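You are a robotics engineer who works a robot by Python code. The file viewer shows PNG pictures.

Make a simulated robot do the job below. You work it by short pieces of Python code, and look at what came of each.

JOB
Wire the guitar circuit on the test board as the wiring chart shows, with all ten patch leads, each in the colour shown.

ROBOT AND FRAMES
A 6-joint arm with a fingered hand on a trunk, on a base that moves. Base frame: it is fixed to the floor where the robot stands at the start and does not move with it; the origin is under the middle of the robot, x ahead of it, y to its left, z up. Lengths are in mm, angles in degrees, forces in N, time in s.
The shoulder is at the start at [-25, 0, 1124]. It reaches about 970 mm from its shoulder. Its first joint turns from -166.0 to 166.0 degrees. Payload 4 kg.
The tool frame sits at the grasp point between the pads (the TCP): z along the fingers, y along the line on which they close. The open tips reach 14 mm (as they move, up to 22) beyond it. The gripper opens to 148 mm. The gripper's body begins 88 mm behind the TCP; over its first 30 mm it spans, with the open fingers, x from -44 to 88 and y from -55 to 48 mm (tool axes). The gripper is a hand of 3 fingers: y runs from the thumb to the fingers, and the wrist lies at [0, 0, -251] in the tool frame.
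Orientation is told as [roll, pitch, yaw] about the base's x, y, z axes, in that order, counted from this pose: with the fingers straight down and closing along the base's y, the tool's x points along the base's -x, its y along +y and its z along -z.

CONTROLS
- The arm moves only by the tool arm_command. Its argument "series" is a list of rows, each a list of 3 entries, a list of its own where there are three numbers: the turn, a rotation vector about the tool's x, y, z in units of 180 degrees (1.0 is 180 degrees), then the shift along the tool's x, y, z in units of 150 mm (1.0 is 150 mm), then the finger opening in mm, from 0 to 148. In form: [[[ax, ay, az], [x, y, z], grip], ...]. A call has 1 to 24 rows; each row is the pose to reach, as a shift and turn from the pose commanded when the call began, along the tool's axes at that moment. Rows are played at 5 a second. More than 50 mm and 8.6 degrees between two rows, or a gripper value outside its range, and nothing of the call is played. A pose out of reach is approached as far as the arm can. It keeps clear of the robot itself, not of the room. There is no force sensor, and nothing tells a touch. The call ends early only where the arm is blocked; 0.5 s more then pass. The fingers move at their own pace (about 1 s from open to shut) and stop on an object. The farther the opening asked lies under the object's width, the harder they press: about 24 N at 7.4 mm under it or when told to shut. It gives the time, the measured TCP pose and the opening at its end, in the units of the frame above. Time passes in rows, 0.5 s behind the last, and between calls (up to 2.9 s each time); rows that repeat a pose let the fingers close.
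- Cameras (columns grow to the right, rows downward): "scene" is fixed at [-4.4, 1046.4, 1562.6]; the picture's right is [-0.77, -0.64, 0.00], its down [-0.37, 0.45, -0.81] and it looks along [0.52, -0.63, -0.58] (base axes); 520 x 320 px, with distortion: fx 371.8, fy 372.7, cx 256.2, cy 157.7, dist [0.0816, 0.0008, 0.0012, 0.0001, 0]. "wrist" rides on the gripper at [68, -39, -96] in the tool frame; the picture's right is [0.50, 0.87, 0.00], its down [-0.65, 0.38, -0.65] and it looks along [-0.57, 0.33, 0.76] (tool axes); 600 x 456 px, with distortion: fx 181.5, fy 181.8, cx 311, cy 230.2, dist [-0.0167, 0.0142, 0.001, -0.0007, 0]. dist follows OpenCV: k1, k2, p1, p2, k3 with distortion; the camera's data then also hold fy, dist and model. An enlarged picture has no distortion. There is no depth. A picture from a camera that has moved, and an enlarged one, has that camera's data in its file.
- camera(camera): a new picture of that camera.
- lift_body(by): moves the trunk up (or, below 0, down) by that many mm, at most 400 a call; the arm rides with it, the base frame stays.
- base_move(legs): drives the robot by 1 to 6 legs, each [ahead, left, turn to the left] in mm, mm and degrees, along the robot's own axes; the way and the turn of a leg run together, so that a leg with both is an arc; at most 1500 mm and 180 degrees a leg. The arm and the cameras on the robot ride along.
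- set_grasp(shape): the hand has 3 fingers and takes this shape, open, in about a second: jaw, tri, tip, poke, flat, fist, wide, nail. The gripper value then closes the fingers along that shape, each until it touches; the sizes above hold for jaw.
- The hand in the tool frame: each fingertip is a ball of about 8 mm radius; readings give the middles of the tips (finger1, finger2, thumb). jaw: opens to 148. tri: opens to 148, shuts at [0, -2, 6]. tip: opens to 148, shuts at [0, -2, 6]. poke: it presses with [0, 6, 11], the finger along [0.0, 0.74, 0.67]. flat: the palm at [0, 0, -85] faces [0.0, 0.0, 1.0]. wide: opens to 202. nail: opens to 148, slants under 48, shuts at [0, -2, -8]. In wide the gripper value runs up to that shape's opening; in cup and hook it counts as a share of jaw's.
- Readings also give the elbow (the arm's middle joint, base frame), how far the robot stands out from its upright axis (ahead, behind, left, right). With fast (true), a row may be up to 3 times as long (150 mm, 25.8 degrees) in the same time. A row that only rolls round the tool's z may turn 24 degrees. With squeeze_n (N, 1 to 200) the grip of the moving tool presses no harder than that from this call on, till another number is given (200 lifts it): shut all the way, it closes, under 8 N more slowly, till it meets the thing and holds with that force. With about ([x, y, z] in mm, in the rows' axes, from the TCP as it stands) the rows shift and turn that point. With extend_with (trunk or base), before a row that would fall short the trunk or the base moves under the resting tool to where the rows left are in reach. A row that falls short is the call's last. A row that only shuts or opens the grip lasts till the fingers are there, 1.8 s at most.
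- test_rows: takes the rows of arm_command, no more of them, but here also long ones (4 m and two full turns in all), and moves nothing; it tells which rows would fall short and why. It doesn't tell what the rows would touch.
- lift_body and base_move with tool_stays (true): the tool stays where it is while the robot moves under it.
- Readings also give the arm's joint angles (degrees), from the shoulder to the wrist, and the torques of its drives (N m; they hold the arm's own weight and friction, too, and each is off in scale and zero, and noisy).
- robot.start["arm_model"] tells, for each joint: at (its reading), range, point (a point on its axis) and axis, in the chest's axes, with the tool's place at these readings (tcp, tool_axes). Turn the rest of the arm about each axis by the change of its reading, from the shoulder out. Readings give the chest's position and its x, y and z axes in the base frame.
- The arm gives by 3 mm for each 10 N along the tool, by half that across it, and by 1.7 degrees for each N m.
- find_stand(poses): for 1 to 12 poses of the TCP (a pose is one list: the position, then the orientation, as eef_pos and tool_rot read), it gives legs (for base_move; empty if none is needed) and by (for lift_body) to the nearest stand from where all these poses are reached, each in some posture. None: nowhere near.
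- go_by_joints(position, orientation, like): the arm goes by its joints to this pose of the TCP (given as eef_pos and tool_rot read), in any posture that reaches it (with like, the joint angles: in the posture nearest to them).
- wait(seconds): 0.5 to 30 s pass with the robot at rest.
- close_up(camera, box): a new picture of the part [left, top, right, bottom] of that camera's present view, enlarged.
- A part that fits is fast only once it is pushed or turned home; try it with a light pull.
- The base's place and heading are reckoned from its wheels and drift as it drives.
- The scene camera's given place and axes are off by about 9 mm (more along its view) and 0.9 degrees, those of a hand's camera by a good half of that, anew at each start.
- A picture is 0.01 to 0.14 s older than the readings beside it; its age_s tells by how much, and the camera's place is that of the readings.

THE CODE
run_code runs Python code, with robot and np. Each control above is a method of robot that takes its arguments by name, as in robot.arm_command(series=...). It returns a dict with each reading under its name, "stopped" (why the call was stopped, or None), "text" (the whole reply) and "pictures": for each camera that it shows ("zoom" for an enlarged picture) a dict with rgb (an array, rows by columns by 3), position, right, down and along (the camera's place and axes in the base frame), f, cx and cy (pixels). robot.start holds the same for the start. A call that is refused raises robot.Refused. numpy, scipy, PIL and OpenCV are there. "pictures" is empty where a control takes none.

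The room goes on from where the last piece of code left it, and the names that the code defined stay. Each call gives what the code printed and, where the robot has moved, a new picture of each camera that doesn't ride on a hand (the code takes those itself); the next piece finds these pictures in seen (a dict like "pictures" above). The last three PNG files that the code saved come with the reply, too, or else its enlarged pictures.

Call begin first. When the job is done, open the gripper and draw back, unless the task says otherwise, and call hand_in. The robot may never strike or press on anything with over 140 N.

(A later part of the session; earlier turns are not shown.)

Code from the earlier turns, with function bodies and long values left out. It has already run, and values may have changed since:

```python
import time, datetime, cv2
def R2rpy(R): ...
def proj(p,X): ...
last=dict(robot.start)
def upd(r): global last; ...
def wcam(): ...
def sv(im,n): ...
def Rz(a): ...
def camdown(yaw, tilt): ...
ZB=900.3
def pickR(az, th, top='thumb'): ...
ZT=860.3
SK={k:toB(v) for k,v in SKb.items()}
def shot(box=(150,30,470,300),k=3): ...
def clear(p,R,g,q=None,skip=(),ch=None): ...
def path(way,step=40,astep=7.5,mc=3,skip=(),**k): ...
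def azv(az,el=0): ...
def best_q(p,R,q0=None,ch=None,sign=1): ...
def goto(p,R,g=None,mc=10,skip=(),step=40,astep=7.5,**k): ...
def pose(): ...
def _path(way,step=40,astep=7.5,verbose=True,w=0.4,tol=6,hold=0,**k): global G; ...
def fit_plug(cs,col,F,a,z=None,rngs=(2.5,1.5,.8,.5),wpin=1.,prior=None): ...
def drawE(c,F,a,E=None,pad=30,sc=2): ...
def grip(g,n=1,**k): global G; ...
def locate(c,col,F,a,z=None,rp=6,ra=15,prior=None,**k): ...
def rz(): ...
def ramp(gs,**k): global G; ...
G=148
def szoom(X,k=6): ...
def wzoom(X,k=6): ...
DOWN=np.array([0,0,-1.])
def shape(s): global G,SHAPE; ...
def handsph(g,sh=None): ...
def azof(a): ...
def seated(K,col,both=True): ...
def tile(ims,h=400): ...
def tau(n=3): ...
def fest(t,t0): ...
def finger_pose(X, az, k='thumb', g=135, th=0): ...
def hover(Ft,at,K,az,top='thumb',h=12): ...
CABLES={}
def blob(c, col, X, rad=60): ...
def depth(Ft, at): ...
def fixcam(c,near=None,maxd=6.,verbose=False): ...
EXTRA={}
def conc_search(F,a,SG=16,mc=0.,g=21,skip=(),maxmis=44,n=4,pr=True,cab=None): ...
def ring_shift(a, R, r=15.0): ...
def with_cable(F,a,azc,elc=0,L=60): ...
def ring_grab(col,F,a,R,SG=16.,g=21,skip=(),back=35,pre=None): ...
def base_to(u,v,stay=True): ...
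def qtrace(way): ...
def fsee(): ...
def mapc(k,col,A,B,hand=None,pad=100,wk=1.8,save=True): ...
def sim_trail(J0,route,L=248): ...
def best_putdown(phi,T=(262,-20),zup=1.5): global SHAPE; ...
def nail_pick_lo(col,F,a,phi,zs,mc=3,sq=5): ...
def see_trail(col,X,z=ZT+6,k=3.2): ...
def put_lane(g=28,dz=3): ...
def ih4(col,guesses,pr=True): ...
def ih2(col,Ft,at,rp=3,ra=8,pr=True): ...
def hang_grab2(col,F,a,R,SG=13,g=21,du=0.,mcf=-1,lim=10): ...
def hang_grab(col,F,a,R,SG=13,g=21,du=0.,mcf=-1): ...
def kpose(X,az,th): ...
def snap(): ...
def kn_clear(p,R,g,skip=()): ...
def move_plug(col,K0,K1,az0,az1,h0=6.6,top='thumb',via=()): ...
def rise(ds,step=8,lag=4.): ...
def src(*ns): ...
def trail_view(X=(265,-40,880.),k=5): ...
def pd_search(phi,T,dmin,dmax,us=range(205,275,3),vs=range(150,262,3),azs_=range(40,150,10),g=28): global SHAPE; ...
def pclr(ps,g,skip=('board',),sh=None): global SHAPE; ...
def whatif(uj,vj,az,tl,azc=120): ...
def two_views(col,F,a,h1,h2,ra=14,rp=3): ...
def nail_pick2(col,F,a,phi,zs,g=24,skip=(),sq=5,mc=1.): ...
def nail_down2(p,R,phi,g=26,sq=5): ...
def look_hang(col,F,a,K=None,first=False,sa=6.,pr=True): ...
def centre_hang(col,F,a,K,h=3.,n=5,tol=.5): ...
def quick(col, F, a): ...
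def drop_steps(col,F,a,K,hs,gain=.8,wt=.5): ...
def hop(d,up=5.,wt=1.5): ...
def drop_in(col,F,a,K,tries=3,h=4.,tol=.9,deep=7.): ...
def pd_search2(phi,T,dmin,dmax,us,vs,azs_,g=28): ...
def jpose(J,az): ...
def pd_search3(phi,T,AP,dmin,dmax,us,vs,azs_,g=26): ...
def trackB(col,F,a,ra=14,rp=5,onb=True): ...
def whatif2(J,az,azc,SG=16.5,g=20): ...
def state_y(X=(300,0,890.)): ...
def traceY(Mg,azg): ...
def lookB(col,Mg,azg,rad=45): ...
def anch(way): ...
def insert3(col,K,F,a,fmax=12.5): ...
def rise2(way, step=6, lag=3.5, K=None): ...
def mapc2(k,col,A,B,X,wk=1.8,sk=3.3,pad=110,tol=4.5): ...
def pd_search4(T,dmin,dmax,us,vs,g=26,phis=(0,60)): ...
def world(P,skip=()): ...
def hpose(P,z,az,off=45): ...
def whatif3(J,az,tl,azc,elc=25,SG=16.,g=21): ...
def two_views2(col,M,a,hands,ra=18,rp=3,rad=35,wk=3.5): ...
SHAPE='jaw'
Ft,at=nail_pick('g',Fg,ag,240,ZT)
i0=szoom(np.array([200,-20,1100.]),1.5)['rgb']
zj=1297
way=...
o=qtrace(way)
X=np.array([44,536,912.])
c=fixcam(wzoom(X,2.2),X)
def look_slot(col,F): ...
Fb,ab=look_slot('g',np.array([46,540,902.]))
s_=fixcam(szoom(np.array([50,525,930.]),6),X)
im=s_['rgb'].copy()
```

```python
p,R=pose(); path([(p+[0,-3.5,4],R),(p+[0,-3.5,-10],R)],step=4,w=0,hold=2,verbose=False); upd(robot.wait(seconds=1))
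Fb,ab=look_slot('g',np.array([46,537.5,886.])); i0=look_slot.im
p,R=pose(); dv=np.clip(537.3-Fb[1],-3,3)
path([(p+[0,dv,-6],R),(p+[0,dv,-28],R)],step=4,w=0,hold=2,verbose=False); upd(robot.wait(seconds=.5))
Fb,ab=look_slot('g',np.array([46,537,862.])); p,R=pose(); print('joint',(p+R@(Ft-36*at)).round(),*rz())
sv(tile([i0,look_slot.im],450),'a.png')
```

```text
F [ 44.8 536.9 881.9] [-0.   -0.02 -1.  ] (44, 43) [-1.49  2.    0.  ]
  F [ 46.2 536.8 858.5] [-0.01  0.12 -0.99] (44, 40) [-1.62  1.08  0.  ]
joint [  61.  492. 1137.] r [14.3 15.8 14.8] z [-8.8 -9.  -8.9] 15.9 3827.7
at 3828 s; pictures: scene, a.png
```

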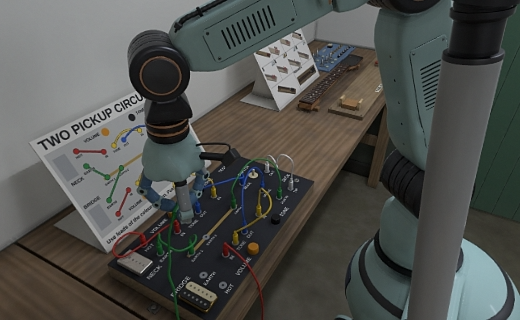

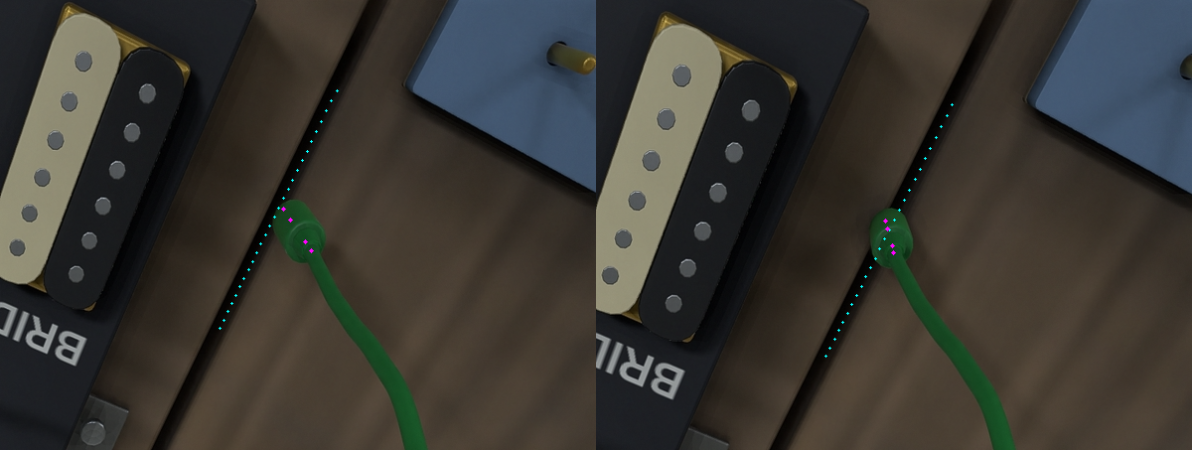

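```python
way=[jpose((64,440,1116),290),jpose((78,385,1080),288),jpose((100,345,1030),287),jpose((120,319,985),285),jpose((130,307,945),285),jpose((132,303,916),285)]
JB=np.array([46,533,896.]); print([round(float(np.linalg.norm(w[0]+w[1]@(Ft-36*at)-JB))) for w in way]); qtrace(way)
path(way[:4],step=8,astep=4,w=.3,hold=1,mc=3); i0=szoom(np.array([80,430,940.]),2.4)['rgb']
path(way[4:],step=6,astep=4,w=0,hold=1,mc=3); i1=szoom(np.array([80,430,915.]),2.4)['rgb']; print(*rz())
sv(tile([i0,i1],420),'a.png')
```

```text
[240, 238, 237, 243, 246, 246]
  n 26 min q5 31.0 maxstep [2. 1. 0. 2. 0. 2. 1.] err 0.2 end [-17.  20.   0. 121.  -4.  31. -56.]
at [120.98 296.76 980.4 ] gap 15.7 q [-20.  11.   0. 120.  -4.  41. -54.] clr (21.4, 'cB2', 26)
at [133.35 280.58 911.5 ] gap 16.0 q [-17.  20.   0. 121.  -4.  31. -56.] clr (9.0, 'cB2', 26)
r [14.3 15.6 14.8] z [-8.8 -9.2 -8.9] 16.0 3841.2
at 3841 s; pictures: scene, a.png
```

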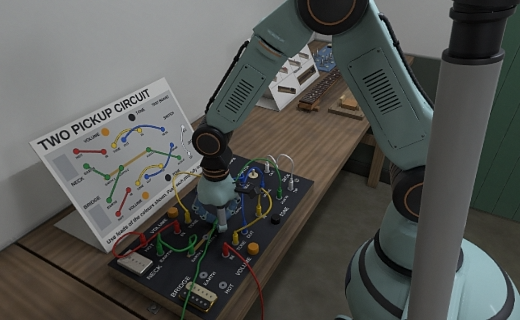

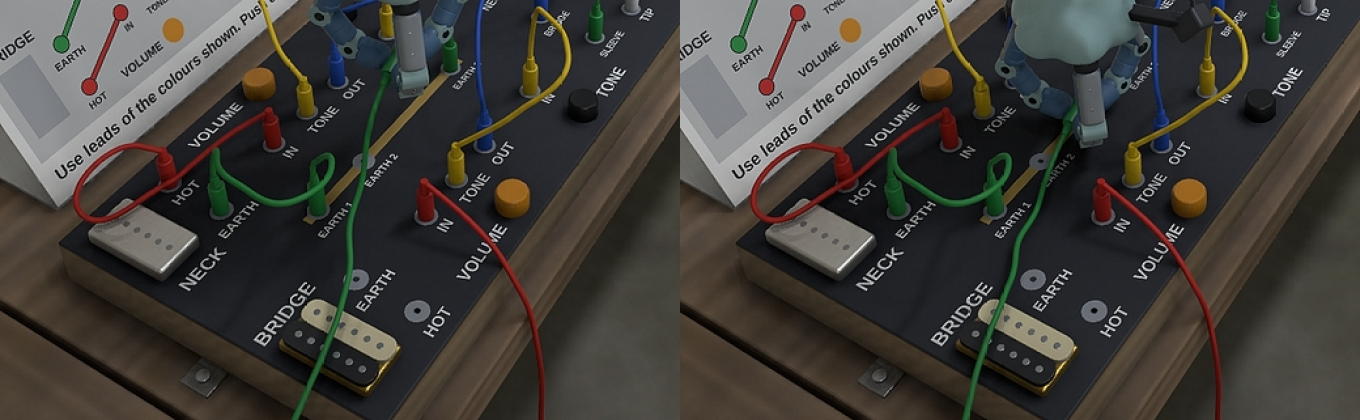

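```python
p,R=pose(); p[2]=ZB+3; _path([(p,R)],w=0,step=3,hold=1); ramp(list(np.linspace(14,26,8)),squeeze_n=5)
rise2([([0,0,10],0),([0,1,19],0),([2,5,32],0),([4,11,50],0),([5,15,75],0),([5,15,120],0)],step=6)
p,R=pose(); path([(p+[-20,30,60],R)],verbose=False); shape('jaw')
sv(szoom(np.array([80,420,915.]),2.4)['rgb'],'b.png')
goto(np.array([60,480,1100.]),camdown(0,8),135,verbose=False)
F,a=two_views2('g',(46,535,876),azv(112,-78),[(-10,555,1030),(130,565,1035)])
```

```text
fix [-1.82 -0.07  0.  ] 7
  fix [-1.3   0.55  0.  ] 5
  blob [ 47. 537. 875.] [0.1, 0.1]
  F [ 47.  536.4 859.6] az 147 tilt 0 joint [ 47. 536. 896.] tip z -14.2 (99, 71)
at 3858 s; pictures: scene, b.png, a.png
```

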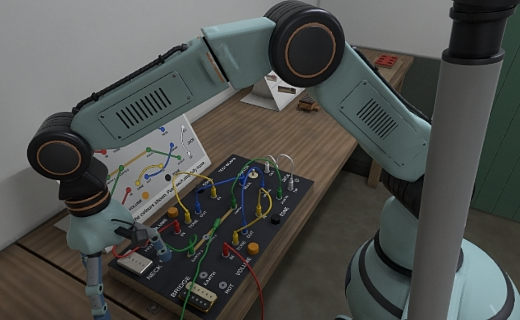

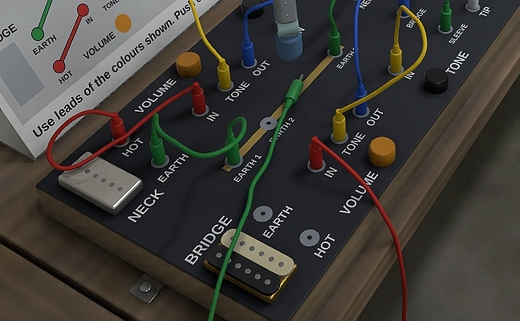

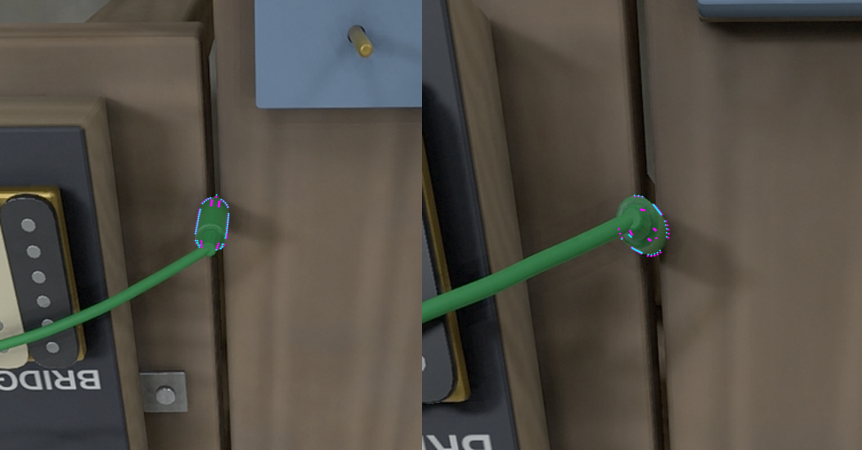

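```python
Ft_,at_=np.array([0,0,23.]),np.array([0,0,1.])
for K,azs2 in (('BE',range(165,200,5)),('E2',range(150,200,8))):
    for az in azs2:
        o=[]
        for k in (0,120,240):
            ph,Rh=hover(Ft_,at_,K,az+k,'thumb',h=-13); o.append((az+k,min([x for x in clear(ph+[0,0,z],Rh,22) if x[1]!='board'][0] for z in (0,15,30,50))))
        print(K,o,min(kn_clear(ph+[0,0,z],Rh,22) for z in (0,15,30,45,60)))
with_cable(F,a,-64,35,L=45)
Rs=conc_search(F,a,SG=17,n=6,mc=2.); CABLES.pop('tmp',None)
```

```text
BE [(165, (-8.9, 'cG1', 3)), (285, (-8.9, 'cG1', 13)), (405, (-8.9, 'cG1', 23))] (-8.2, 'cG1')
BE [(170, (-7.9, 'cG1', 3)), (290, (-7.9, 'cG1', 13)), (410, (-7.9, 'cG1', 23))] (-6.8, 'cG1')
BE [(175, (-5.6, 'cG1', 3)), (295, (-5.6, 'cG1', 13)), (415, (-5.6, 'cG1', 23))] (-3.9, 'cG1')
BE [(180, (-2.9, 'cG1', 3)), (300, (-2.9, 'cG1', 13)), (420, (-2.9, 'cG1', 23))] (-0.5, 'cG1')
BE [(185, (-0.2, 'cG1', 3)), (305, (-0.2, 'cG1', 13)), (425, (-0.2, 'cG1', 23))] (0.7, 'cG1')
BE [(190, (-2.9, 'cG1', 15)), (310, (-2.9, 'cG1', 25)), (430, (-2.9, 'cG1', 5))] (-2.9, 'cG1')
BE [(195, (-6.2, 'cG1', 15)), (315, (-6.2, 'cG1', 25)), (435, (-6.2, 'cG1', 5))] (-6.2, 'cG1')
E2 [(150, (21.2, 'pNVI', 5)), (270, (21.2, 'pNVI', 15)), (390, (21.2, 'pNVI', 25))] (24.3, 'cR2')
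E2 [(158, (19.1, 'pBVI', 25)), (278, (19.1, 'pBVI', 5)), (398, (19.1, 'pBVI', 15))] (22.0, 'cR2')
E2 [(166, (18.6, 'pBVI', 25)), (286, (18.6, 'pBVI', 5)), (406, (18.6, 'pBVI', 15))] (19.9, 'cB1')
E2 [(174, (17.8, 'cB1', 16)), (294, (17.8, 'cB1', 26)), (414, (17.8, 'cB1', 6))] (17.8, 'cB1')
E2 [(182, (14.8, 'pE1', 4)), (302, (14.8, 'pE1', 14)), (422, (14.8, 'pE1', 24))] (17.2, 'cB1')
E2 [(190, (10.1, 'pE1', 4)), (310, (10.1, 'pE1', 14)), (430, (10.1, 'pE1', 24))] (17.5, 'cG1')
E2 [(198, (6.4, 'pE1', 4)), (318, (6.4, 'pE1', 14)), (438, (6.4, 'pE1', 24))] (13.0, 'cG1')
   0 mis 0 clr 6.3 z [-0.  0. -1.] thumb az -20 [ -51.   33.    0.  108.  -10.   35. -103.] [[33, 525, 877], [44, 555, 877], [64, 530, 876]]
   1 mis 0 clr 6.3 z [-0.  0. -1.] thumb az -140 [-51.  33.   0. 108. -10.  35.  17.] [[44, 555, 877], [64, 530, 876], [33, 525, 877]]
   2 mis 0 clr 6.3 z [-0.  0. -1.] thumb az 100 [-51.  33.   0. 108. -10.  35. 137.] [[64, 530, 876], [33, 525, 877], [44, 555, 877]]
   3 mis 0 clr 5.2 z [-0.  0. -1.] thumb az -30 [-51.  33.   0. 108. -10.  35. -93.] [[31, 527, 877], [47, 555, 877], [63, 527, 876]]
   4 mis 0 clr 5.2 z [-0.  0. -1.] thumb az -150 [-51.  33.   0. 108. -10.  35.  27.] [[47, 555, 877], [63, 527, 876], [31, 527, 877]]
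   5 mis 0 clr 5.2 z [-0.  0. -1.] thumb az 90 [-51.  33.   0. 108. -10.  35. 147.] [[63, 527, 876], [31, 527, 877], [47, 555, 877]]
at 3858 s; pictures: none, as the robot has not moved
```

```python
def push_loop(P,az,k='f2',col='g',X=None):
    W=[finger_pose(np.array(x,float),az,k,135,0) for x in P]; p,R=W[0]
    goto(p+[0,0,70],R,135,verbose=False,mc=5); path([(p,R)],step=10,hold=1,w=.5,verbose=False,mc=3); ims=[]; f0=tau(1)
    for x in W[1:]:
        path([x],step=5,w=0,hold=1,verbose=False,mc=2,skip=('cables',)); f=fest(tau(1),f0); print('  force',np.round(f,1))
        if np.linalg.norm(f)>7: break
    ims.append(szoom(X,3.5)['rgb'])
    path([W[0]],step=6,w=0,hold=1,verbose=False,mc=2,skip=('cables',)); upd(robot.wait(seconds=1)); ims.append(szoom(X,3.5)['rgb'])
    sv(tile(ims,420),'a.png')
goto(np.array([30,470,1085.]),camdown(0,8),135,verbose=False)
push_loop([(74,422,978),(100,423,980),(120,424,984),(138,425,990)],0,X=np.array([140,420,965.]))
```

```text
force [-0.6  0.8 -1.9]
  force [-0.1  0.6 -2.9]
  force [-0.2  0.7 -3.4]
at 3869 s; pictures: scene, a.png
```

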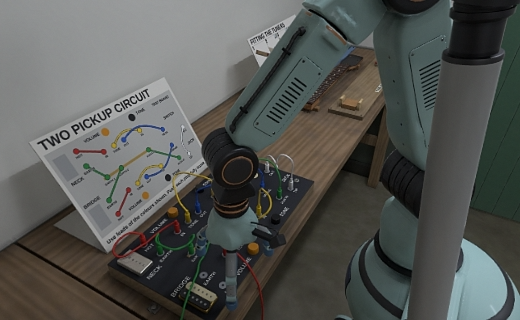

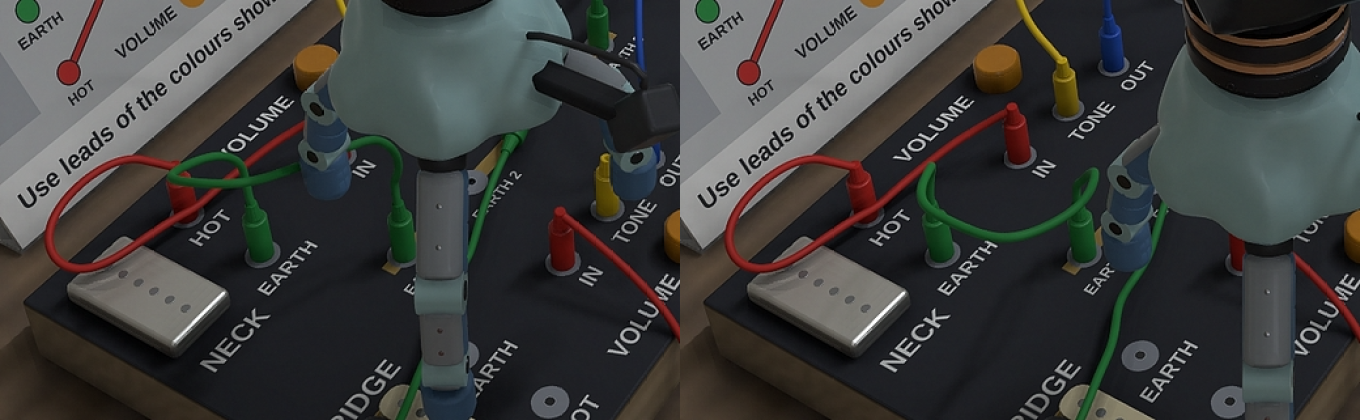

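```python
p,R=pose(); print(p,R2rpy(R),G,SHAPE,np.round(last['joint angles']))
print(clear(p,R,G)[:4])
path([(p+[-10,0,60],R)],step=20,mc=-3)
goto((140,400,1125.),camdown(0,8),135,hold=2)
cs=mapc2('G1','g','NE','E1',(150,420,960))
print(seated('NE','g'),seated('E1','g'))
ims=[]
for c in cs:
    im=c['rgb'].copy()
    for q in proj(c,CABLES['G1']): cv2.circle(im,(int(q[0]),int(q[1])),1,(255,0,255),-1)
    ims.append(im)
sv(tile(ims,700),'a.png')
```

```text
[ -1.5 422.  984. ] [ -0.02   0.05 -29.95] 135 jaw [-47.   8.   0. 128.  -9.  39.  -8.]
[(11.9, 'cG1', 11), (57.7, 'puB', 10), (69.2, 'board', 10), (72.2, 'pBVI', 10)]
at [ -12.35  422.17 1044.54] gap 134.4 q [-49.   0.   0. 125.  -8.  50.  -8.] clr (16.5, 'cG1', 10)
at [ 139.33  399.77 1124.72] gap 134.4 q [-31.  13.   0.  91.   0.  75. -30.] clr (52.5, 'cG1', 10)
G1 235 [[199, 419, 939], [191, 425, 961], [179, 437, 979], [161, 451, 988], [138, 456, 992], [114, 449, 992], [105, 428, 987], [109, 404, 981], [121, 389, 967], [133, 386, 946]]
  seated NE [0.01 0.11 0.54] [ 0.   -0.02 -1.  ] (101, 87)
  seated E1 [ 0.01 -0.11 -0.29] [ 0.  0. -1.] (92, 83)
0.5356720649139106 -0.29285664299197833
at 3872 s; pictures: scene, a.png
```

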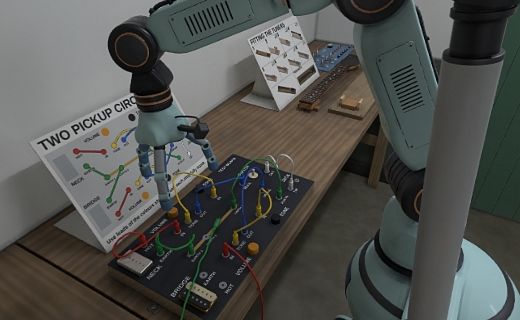

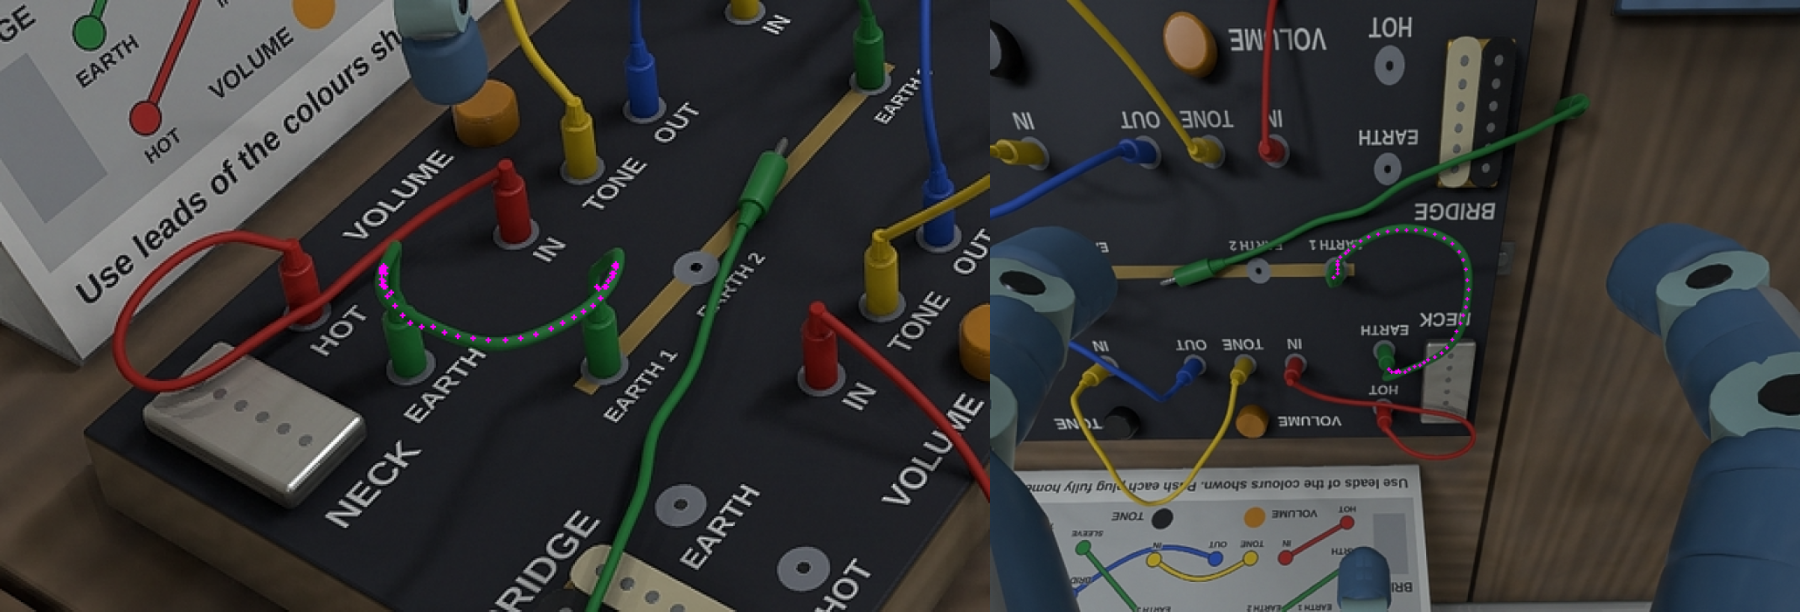

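```python
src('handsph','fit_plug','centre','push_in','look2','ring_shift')
print(list(CABLES), EXTRA)
S=handsph(12,'jaw'); print(np.round(S[:34],0).tolist())
```

```text
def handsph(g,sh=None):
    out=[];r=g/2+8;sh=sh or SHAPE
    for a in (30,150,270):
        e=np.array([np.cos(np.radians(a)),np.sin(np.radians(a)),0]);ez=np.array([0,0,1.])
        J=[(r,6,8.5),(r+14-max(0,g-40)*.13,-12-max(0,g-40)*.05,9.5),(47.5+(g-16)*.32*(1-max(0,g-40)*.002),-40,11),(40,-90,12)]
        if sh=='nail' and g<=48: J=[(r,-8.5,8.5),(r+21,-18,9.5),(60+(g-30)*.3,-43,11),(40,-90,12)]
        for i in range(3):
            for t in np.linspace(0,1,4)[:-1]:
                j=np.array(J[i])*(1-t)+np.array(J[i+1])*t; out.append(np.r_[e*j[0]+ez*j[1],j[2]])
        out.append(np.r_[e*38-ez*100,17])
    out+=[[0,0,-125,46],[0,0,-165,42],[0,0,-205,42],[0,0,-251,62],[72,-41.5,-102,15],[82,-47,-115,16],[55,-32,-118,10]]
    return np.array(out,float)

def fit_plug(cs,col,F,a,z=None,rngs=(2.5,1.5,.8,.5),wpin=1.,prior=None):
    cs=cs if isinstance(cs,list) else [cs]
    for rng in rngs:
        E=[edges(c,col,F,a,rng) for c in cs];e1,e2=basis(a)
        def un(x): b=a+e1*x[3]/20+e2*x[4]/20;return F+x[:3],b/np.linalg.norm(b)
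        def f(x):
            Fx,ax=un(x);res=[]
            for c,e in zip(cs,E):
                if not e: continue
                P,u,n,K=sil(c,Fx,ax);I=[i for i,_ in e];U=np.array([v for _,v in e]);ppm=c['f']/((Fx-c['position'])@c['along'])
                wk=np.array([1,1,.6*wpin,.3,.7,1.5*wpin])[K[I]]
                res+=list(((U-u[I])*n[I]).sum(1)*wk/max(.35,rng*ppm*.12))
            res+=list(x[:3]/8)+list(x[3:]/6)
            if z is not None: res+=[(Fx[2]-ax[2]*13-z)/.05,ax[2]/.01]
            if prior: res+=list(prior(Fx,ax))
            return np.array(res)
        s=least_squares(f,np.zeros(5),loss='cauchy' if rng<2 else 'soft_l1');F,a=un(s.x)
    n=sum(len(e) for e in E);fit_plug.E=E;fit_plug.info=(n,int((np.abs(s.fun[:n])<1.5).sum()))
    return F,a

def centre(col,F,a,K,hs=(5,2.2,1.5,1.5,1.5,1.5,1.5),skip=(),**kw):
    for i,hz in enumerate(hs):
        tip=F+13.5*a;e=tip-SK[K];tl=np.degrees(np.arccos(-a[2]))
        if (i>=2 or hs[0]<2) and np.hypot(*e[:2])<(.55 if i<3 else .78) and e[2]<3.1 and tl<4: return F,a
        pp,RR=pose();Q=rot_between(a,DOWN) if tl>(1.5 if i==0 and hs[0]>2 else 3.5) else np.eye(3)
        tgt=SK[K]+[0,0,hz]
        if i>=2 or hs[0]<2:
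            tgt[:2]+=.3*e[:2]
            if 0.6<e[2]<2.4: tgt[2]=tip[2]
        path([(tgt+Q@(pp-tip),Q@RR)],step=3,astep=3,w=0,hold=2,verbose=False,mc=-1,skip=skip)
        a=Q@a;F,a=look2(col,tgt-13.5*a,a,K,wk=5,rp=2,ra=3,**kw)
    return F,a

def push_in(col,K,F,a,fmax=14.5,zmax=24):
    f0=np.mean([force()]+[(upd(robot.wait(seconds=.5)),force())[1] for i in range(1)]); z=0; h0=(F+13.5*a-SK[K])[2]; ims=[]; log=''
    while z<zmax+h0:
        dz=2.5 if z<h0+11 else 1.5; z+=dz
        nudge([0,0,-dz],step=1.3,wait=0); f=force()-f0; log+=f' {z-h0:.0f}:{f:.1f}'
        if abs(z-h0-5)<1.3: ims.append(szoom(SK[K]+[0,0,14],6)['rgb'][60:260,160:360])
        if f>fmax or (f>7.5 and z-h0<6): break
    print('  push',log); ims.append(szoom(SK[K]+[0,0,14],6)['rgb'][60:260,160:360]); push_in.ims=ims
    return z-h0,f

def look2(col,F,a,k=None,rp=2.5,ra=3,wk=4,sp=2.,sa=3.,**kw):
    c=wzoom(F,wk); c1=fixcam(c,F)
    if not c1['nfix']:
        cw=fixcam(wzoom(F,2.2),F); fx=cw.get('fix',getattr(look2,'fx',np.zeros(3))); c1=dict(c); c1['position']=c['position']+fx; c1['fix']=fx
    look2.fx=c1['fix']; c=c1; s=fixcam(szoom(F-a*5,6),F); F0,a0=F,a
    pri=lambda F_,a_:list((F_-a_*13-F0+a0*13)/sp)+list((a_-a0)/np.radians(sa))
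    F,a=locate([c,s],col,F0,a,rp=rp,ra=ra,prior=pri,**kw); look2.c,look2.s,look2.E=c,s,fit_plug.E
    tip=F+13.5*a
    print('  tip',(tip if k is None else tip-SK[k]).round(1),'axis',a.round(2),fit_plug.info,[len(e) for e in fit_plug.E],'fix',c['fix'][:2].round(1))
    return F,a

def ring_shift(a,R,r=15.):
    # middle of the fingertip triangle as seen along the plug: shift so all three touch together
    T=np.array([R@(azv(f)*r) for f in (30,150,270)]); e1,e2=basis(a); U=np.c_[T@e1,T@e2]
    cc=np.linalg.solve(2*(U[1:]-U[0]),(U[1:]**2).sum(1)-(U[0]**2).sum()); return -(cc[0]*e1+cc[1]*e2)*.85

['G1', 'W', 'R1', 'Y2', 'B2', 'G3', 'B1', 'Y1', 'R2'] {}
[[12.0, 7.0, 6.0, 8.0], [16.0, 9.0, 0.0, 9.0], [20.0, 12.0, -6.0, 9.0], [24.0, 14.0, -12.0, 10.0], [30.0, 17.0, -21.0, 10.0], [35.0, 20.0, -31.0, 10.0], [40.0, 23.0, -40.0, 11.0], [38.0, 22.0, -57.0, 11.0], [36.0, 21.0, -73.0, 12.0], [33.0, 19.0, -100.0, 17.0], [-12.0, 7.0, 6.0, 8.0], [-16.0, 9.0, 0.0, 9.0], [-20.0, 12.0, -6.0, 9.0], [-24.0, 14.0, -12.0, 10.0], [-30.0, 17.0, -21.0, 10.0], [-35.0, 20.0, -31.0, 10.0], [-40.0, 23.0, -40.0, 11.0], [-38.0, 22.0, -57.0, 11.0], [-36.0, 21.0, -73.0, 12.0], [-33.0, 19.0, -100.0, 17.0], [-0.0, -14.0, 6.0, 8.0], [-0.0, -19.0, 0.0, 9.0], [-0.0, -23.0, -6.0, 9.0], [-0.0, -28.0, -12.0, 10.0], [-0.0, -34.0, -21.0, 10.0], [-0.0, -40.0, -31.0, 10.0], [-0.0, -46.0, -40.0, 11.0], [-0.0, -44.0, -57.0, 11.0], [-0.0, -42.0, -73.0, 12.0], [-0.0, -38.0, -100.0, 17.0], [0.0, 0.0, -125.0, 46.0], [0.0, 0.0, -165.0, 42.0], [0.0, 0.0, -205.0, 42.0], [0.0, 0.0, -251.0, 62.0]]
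at 3872 s; pictures: none, as the robot has not moved
```

```python
SHAPE='jaw'
def tabK(K,azs_=range(0,120,10),g=(12,22),skip=('board',)):
    for az in azs_:
        R=pickR(az+180,0,'thumb')  # thumb az?
        out=[]
        for h in (0,12,25,45):
            p=SK[K]+[0,0,22+h]
            c=min(clear(p,R,gg,None,skip)[0] for gg in g); out.append(c)
        print(K,'thumb az',round(azof(-R[:,1]))%360,out)
tabK('BE'); tabK('E2')
```

```text
BE thumb az 180 [(0.2, 'cG1', 8), (0.5, 'cG1', 7), (2.2, 'cG1', 6), (1.7, 'cG1', 4)]
BE thumb az 190 [(-0.0, 'puB', 1), (0.7, 'cG1', 16), (0.6, 'cG1', 15), (2.0, 'cG1', 13)]
BE thumb az 200 [(-6.3, 'cG1', 16), (-7.0, 'cG1', 16), (-6.3, 'cG1', 15), (-3.6, 'cG1', 13)]
BE thumb az 210 [(-9.3, 'cG1', 17), (-10.1, 'cG1', 16), (-11.4, 'cG1', 15), (-8.0, 'cG1', 13)]
BE thumb az 220 [(-4.1, 'cG1', 17), (-2.7, 'cG1', 16), (-5.8, 'cG1', 15), (-8.6, 'cG1', 13)]
BE thumb az 230 [(-0.0, 'puB', 1), (3.9, 'cG1', 16), (-0.6, 'cG1', 15), (-8.1, 'cG1', 13)]
BE thumb az 240 [(1.3, 'puB', 1), (6.2, 'cG1', 17), (2.0, 'cG1', 15), (-6.9, 'cG1', 13)]
BE thumb az 250 [(3.3, 'puB', 1), (4.7, 'cG1', 17), (2.9, 'cG1', 15), (-5.7, 'cG1', 13)]
BE thumb az 260 [(0.6, 'cG1', 18), (1.4, 'cG1', 17), (2.7, 'cG1', 15), (-5.7, 'cG1', 14)]
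BE thumb az 270 [(-4.6, 'cG1', 18), (-4.3, 'cG1', 17), (-2.1, 'cG1', 16), (-8.4, 'cG1', 14)]
BE thumb az 280 [(-9.8, 'cG1', 18), (-11.0, 'cG1', 17), (-7.5, 'cG1', 16), (-9.8, 'cG1', 14)]
BE thumb az 290 [(-6.6, 'cG1', 18), (-6.9, 'cG1', 17), (-4.8, 'cG1', 16), (-4.6, 'cG1', 14)]
E2 thumb az 180 [(15.8, 'pE1', 4), (18.8, 'pE1', 3), (16.9, 'cB1', 16), (21.8, 'cB1', 16)]
E2 thumb az 190 [(9.8, 'pE1', 4), (14.3, 'pE1', 3), (17.3, 'cB1', 16), (23.1, 'cB1', 16)]
E2 thumb az 200 [(5.3, 'pE1', 4), (11.1, 'pE1', 3), (17.9, 'pE1', 3), (26.6, 'cB1', 16)]
E2 thumb az 210 [(3.4, 'pE1', 4), (8.8, 'cG1', 6), (14.1, 'cG1', 5), (23.3, 'cG1', 3)]
E2 thumb az 220 [(-0.8, 'cG1', 6), (4.1, 'cG1', 6), (10.9, 'cG1', 5), (21.5, 'cG1', 3)]
E2 thumb az 230 [(0.1, 'cG1', 6), (3.9, 'cG1', 6), (10.9, 'cG1', 5), (21.5, 'cG1', 3)]
E2 thumb az 240 [(5.9, 'cG1', 6), (8.1, 'cG1', 6), (13.5, 'cG1', 6), (23.4, 'cG1', 3)]
E2 thumb az 250 [(13.9, 'cG1', 6), (15.1, 'cG1', 6), (19.1, 'cG1', 5), (26.7, 'cG1', 3)]
E2 thumb az 260 [(18.0, 'pNVI', 15), (23.3, 'cG1', 6), (25.7, 'cG1', 4), (31.1, 'cG1', 3)]
E2 thumb az 270 [(20.6, 'pNVI', 15), (26.5, 'pNVI', 14), (28.1, 'cB1', 26), (30.5, 'cB1', 26)]
E2 thumb az 280 [(18.1, 'pBVI', 5), (24.6, 'pBVI', 4), (22.6, 'cB1', 26), (25.4, 'cB1', 26)]
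E2 thumb az 290 [(18.3, 'pBVI', 5), (21.1, 'cB1', 27), (18.7, 'cB1', 26), (22.4, 'cB1', 26)]
at 3872 s; pictures: none, as the robot has not moved
```

```python
print(F,a,len(Rs))
R=Rs[1]; print(R.round(2), azof(-R[:,1]), np.degrees(np.arccos(R[:,2]@a)))
p=F-a*17+ring_shift(a,R)-R[:,2]*6
print(p,best_q(p,R).round(),clear(p,R,21,None,())[:4],clear(p-R[:,2]*45,R,21,None,())[:4])
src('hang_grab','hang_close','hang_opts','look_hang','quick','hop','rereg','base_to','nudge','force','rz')
```

```text
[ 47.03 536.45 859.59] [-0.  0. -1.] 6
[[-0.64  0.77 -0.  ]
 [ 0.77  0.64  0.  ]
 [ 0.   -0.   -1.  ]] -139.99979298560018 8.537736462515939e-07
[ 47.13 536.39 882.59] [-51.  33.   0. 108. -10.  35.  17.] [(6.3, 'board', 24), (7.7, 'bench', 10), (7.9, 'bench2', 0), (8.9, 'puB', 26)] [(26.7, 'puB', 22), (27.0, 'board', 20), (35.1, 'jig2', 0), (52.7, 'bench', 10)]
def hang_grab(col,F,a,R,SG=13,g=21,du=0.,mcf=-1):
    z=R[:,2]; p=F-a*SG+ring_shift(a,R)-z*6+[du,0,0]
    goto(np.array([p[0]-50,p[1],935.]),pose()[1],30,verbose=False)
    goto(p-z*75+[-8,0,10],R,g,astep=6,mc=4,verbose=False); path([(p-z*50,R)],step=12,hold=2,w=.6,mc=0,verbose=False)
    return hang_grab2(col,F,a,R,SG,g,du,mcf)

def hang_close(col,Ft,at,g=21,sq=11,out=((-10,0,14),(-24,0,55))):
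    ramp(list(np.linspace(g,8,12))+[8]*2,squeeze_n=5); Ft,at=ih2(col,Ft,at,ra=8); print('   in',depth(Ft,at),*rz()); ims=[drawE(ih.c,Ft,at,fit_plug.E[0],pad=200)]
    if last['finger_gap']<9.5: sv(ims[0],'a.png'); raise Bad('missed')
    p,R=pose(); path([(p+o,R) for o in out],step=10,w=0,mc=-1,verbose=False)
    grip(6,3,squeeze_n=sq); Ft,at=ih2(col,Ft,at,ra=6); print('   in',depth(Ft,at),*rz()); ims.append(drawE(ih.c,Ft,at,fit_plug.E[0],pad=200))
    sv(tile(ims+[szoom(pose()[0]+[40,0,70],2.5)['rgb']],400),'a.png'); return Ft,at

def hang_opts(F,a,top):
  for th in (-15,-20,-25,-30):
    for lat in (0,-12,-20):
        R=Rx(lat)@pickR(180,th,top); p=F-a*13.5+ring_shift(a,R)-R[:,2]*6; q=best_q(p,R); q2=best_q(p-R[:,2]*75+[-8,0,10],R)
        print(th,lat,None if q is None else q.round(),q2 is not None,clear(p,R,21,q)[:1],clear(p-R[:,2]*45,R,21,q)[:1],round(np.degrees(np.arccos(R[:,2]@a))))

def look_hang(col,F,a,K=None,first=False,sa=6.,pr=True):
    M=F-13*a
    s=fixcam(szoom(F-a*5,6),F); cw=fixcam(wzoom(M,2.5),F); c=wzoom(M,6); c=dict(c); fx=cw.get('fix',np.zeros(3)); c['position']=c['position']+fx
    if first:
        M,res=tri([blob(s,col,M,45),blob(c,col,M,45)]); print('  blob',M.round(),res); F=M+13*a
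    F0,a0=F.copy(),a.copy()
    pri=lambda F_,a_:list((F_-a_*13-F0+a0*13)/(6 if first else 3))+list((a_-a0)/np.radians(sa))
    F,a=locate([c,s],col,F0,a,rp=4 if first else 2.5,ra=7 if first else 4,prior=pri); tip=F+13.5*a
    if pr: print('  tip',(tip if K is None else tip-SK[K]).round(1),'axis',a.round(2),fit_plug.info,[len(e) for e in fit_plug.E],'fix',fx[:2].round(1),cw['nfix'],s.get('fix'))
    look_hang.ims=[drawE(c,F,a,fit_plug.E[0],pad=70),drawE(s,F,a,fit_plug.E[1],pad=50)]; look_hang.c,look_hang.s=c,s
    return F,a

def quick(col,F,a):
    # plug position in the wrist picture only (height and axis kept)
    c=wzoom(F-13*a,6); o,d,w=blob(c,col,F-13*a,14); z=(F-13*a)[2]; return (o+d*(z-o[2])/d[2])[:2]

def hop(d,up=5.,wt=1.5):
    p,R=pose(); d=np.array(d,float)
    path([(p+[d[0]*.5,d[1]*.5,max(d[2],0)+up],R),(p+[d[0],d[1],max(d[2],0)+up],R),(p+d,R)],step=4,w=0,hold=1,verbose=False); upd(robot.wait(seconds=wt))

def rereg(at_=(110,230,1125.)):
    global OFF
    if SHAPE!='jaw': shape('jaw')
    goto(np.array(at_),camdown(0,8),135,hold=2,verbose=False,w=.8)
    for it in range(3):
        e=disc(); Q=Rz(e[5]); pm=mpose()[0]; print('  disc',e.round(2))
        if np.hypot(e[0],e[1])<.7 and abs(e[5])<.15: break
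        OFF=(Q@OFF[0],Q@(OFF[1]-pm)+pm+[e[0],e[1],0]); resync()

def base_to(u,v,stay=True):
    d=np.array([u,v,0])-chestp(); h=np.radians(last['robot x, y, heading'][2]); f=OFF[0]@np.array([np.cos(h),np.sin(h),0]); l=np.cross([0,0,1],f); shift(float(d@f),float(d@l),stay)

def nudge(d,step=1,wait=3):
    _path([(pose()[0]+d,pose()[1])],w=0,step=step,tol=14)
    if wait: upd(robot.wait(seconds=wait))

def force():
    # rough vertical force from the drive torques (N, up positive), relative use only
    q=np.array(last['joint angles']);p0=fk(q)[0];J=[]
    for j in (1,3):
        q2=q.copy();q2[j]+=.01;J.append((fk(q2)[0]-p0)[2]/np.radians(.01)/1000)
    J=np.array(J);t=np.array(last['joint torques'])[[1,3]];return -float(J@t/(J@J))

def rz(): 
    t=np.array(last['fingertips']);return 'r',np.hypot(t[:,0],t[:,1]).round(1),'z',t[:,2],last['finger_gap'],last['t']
at 3872 s; pictures: none, as the robot has not moved
```

```python
R=Rs[1]
goto(np.array([47,536,1070.]),R,21,verbose=True)
Ft,at=ring_grab('g',F,a,R,SG=17,back=45)
print(Ft,at)
```

```text
at [  46.83  535.68 1070.21] gap 52.9 q [-53.  16.   0.  99.  -7.  61.  15.] clr (87.0, 'cG1', 10)
  refit [ 0.7 -0.1  0.2] [-0.    0.01  0.  ] (48, 46)
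  contact -0.6
   [ 0.4  0.2 22.9] [0.02 0.01 1.  ] ang 1.4 s [-18.5 -19.6 -18.3] d [13.1 11.1 12.3] (29, 26) gap 14.7
   in [6.7, 5.4, 6.0] r [13.  11.2 12.3] z [4.1 3.5 4.7] 14.7 3882.1
[ 0.4   0.17 22.94] [0.02 0.01 1.  ]
at 3882 s; pictures: scene, a.png
```

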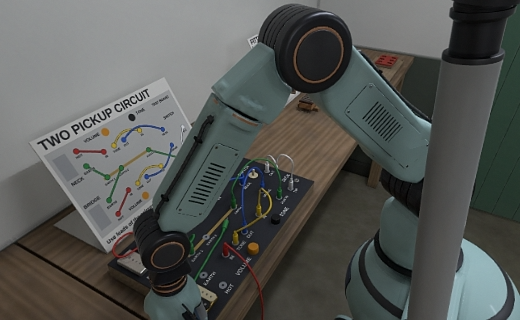

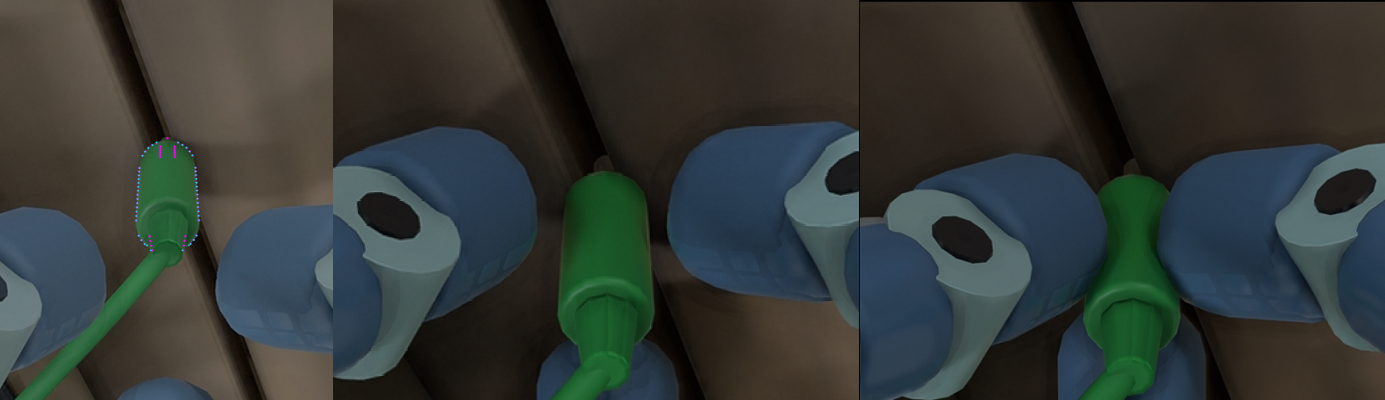

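```python
grip(6,3,squeeze_n=12); print(rz())
p,R=pose()
path([(p+[0,0,18],R)],step=5,w=0,mc=-4,verbose=False); path([(p+[0,0,70],R)],step=14,w=0,mc=-4)
Ft,at=ih2('g',Ft,at); print(depth(Ft,at))
c=wcam()
sv(tile([c['rgb'],szoom(np.array([110,380,920.]),2.5)['rgb']],600),'a.png')
```

```text
('r', array([12.3, 10.7, 10.6]), 'z', array([3.5, 3.6, 4.6]), 13.6, 3882.9)
at [ 47.9  536.45 952.91] gap 13.6 q [-51.  25.   0. 107.  -8.  44.  15.] clr (24.5, 'board', 21)
   [-0.1  0.8 23.1] [0.   0.02 1.  ] ang 1.2 s [-19.4 -19.4 -18.5] d [12.3 10.4 12.9] (22, 19) gap 13.6
[5.5, 5.5, 6.6]
at 3885 s; pictures: scene, a.png
```

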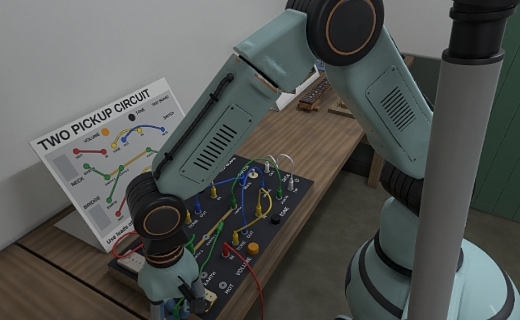

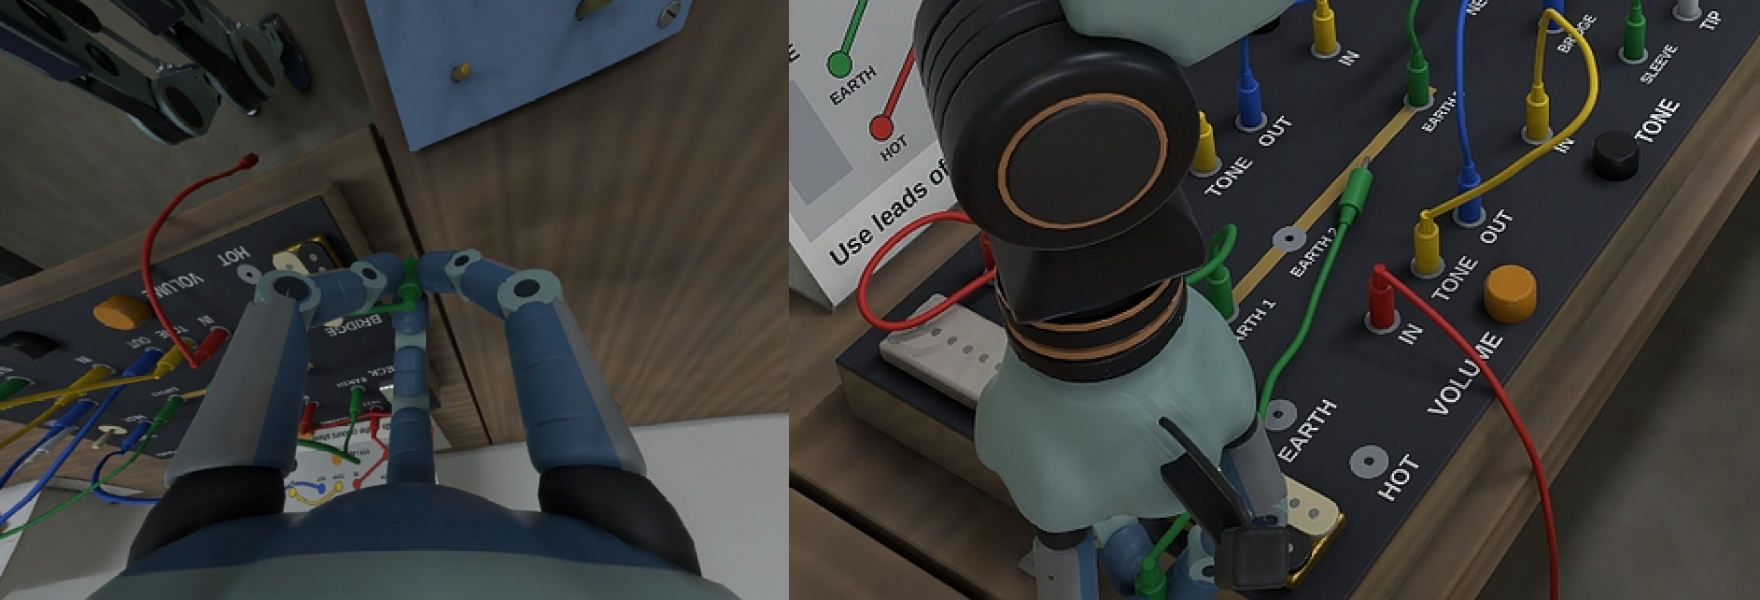

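```python
p,R=pose()
path([(np.array([52,525,1060.]),R),(np.array([58,500,1130.]),R)],step=20,w=0)
im1=szoom(np.array([90,400,980.]),2.2)['rgb']
path([(np.array([64,475,1190.]),R)],step=14,w=0)
im2=szoom(np.array([90,400,980.]),2.2)['rgb']
sv(tile([im1,im2],520),'a.png'); print(rz())
```

```text
at [  58.  500. 1130.] gap 13.4 q [-50.   9.   0.  98.  -6.  68.  10.] clr (54.7, 'puB', 20)
at [  64.  475. 1190.] gap 13.4 q [-48.   5.   0.  93.  -5.  77.   7.] clr (145.7, 'cG1', 10)
('r', array([12.3,  9.6, 12.5]), 'z', array([3.5, 3.6, 4.8]), 13.4, 3889.4)
at 3890 s; pictures: scene, a.png
```

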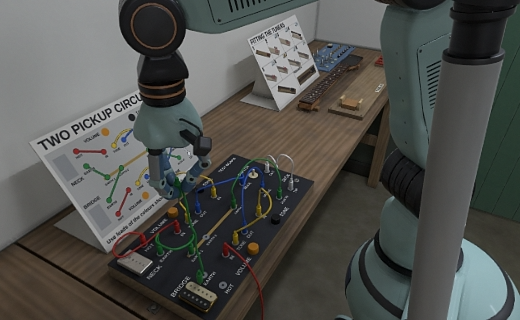

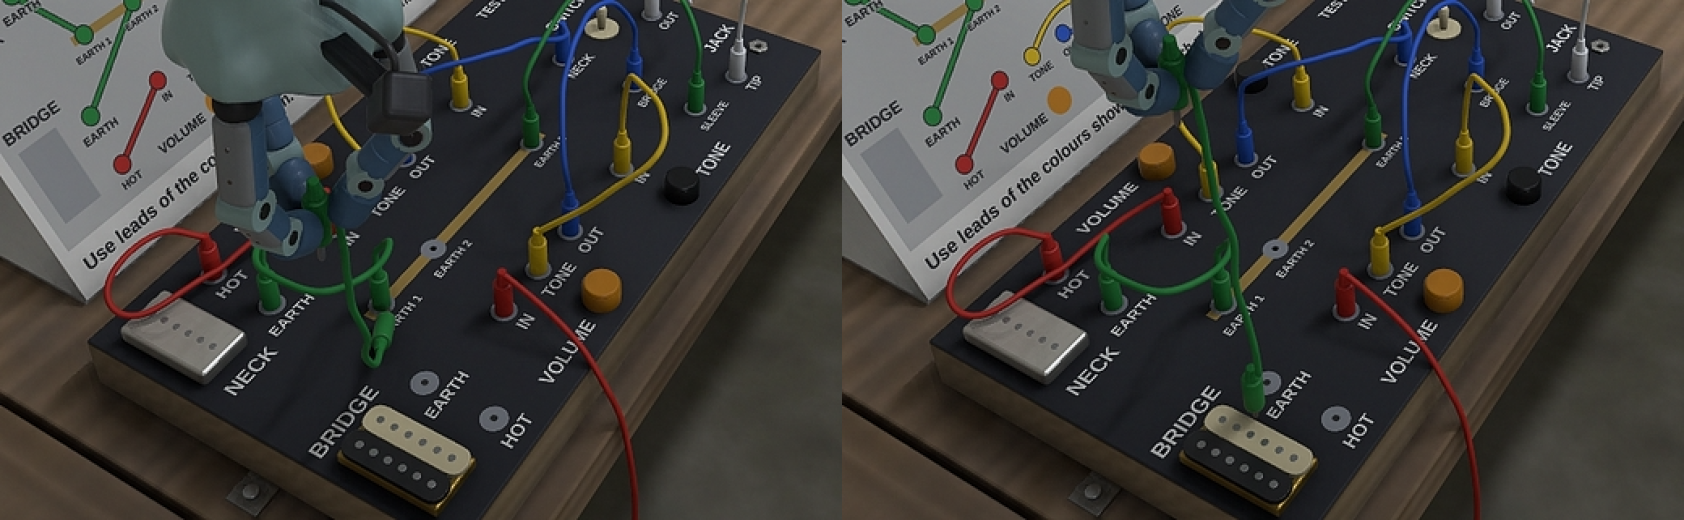

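```python
p,R=pose()
path([(np.array([60,470,1225.]),R)],step=12,w=0)
az0=azof(-R[:,1]); print(az0)
way=[(np.array([60,470,1225.])+np.array([-5,-25,0])*t, Rz(-150*t)@R) for t in np.linspace(0,1,11)[1:]]
qtrace(way); path(way,step=10,astep=5,w=0); upd(robot.wait(seconds=3))
print(azof(-pose()[1][:,1]))
sv(tile([szoom(np.array([60,460,1050.]),2.0)['rgb'],wcam()['rgb']],600),'a.png'); print(rz())
```

```text
at [  60.  470. 1225.] gap 13.4 q [-48.   4.   0.  89.  -5.  82.   7.] clr (198.0, 'cG1', 10)
-139.99810476953655
  n 40 min q5 81.0 maxstep [0. 0. 0. 0. 0. 0. 4.] err 0.1 end [-47.   1.   0.  93.  -6.  81. 156.]
at [  55.  445. 1225.] gap 13.4 q [-46.   0.   0.  93.  -6.  81. 156.] clr (220.7, 'cG1', 0)
70.00246528894745
('r', array([12.3,  9.6, 12.5]), 'z', array([3.5, 3.6, 4.8]), 13.4, 3904.1)
at 3904 s; pictures: scene, a.png
```

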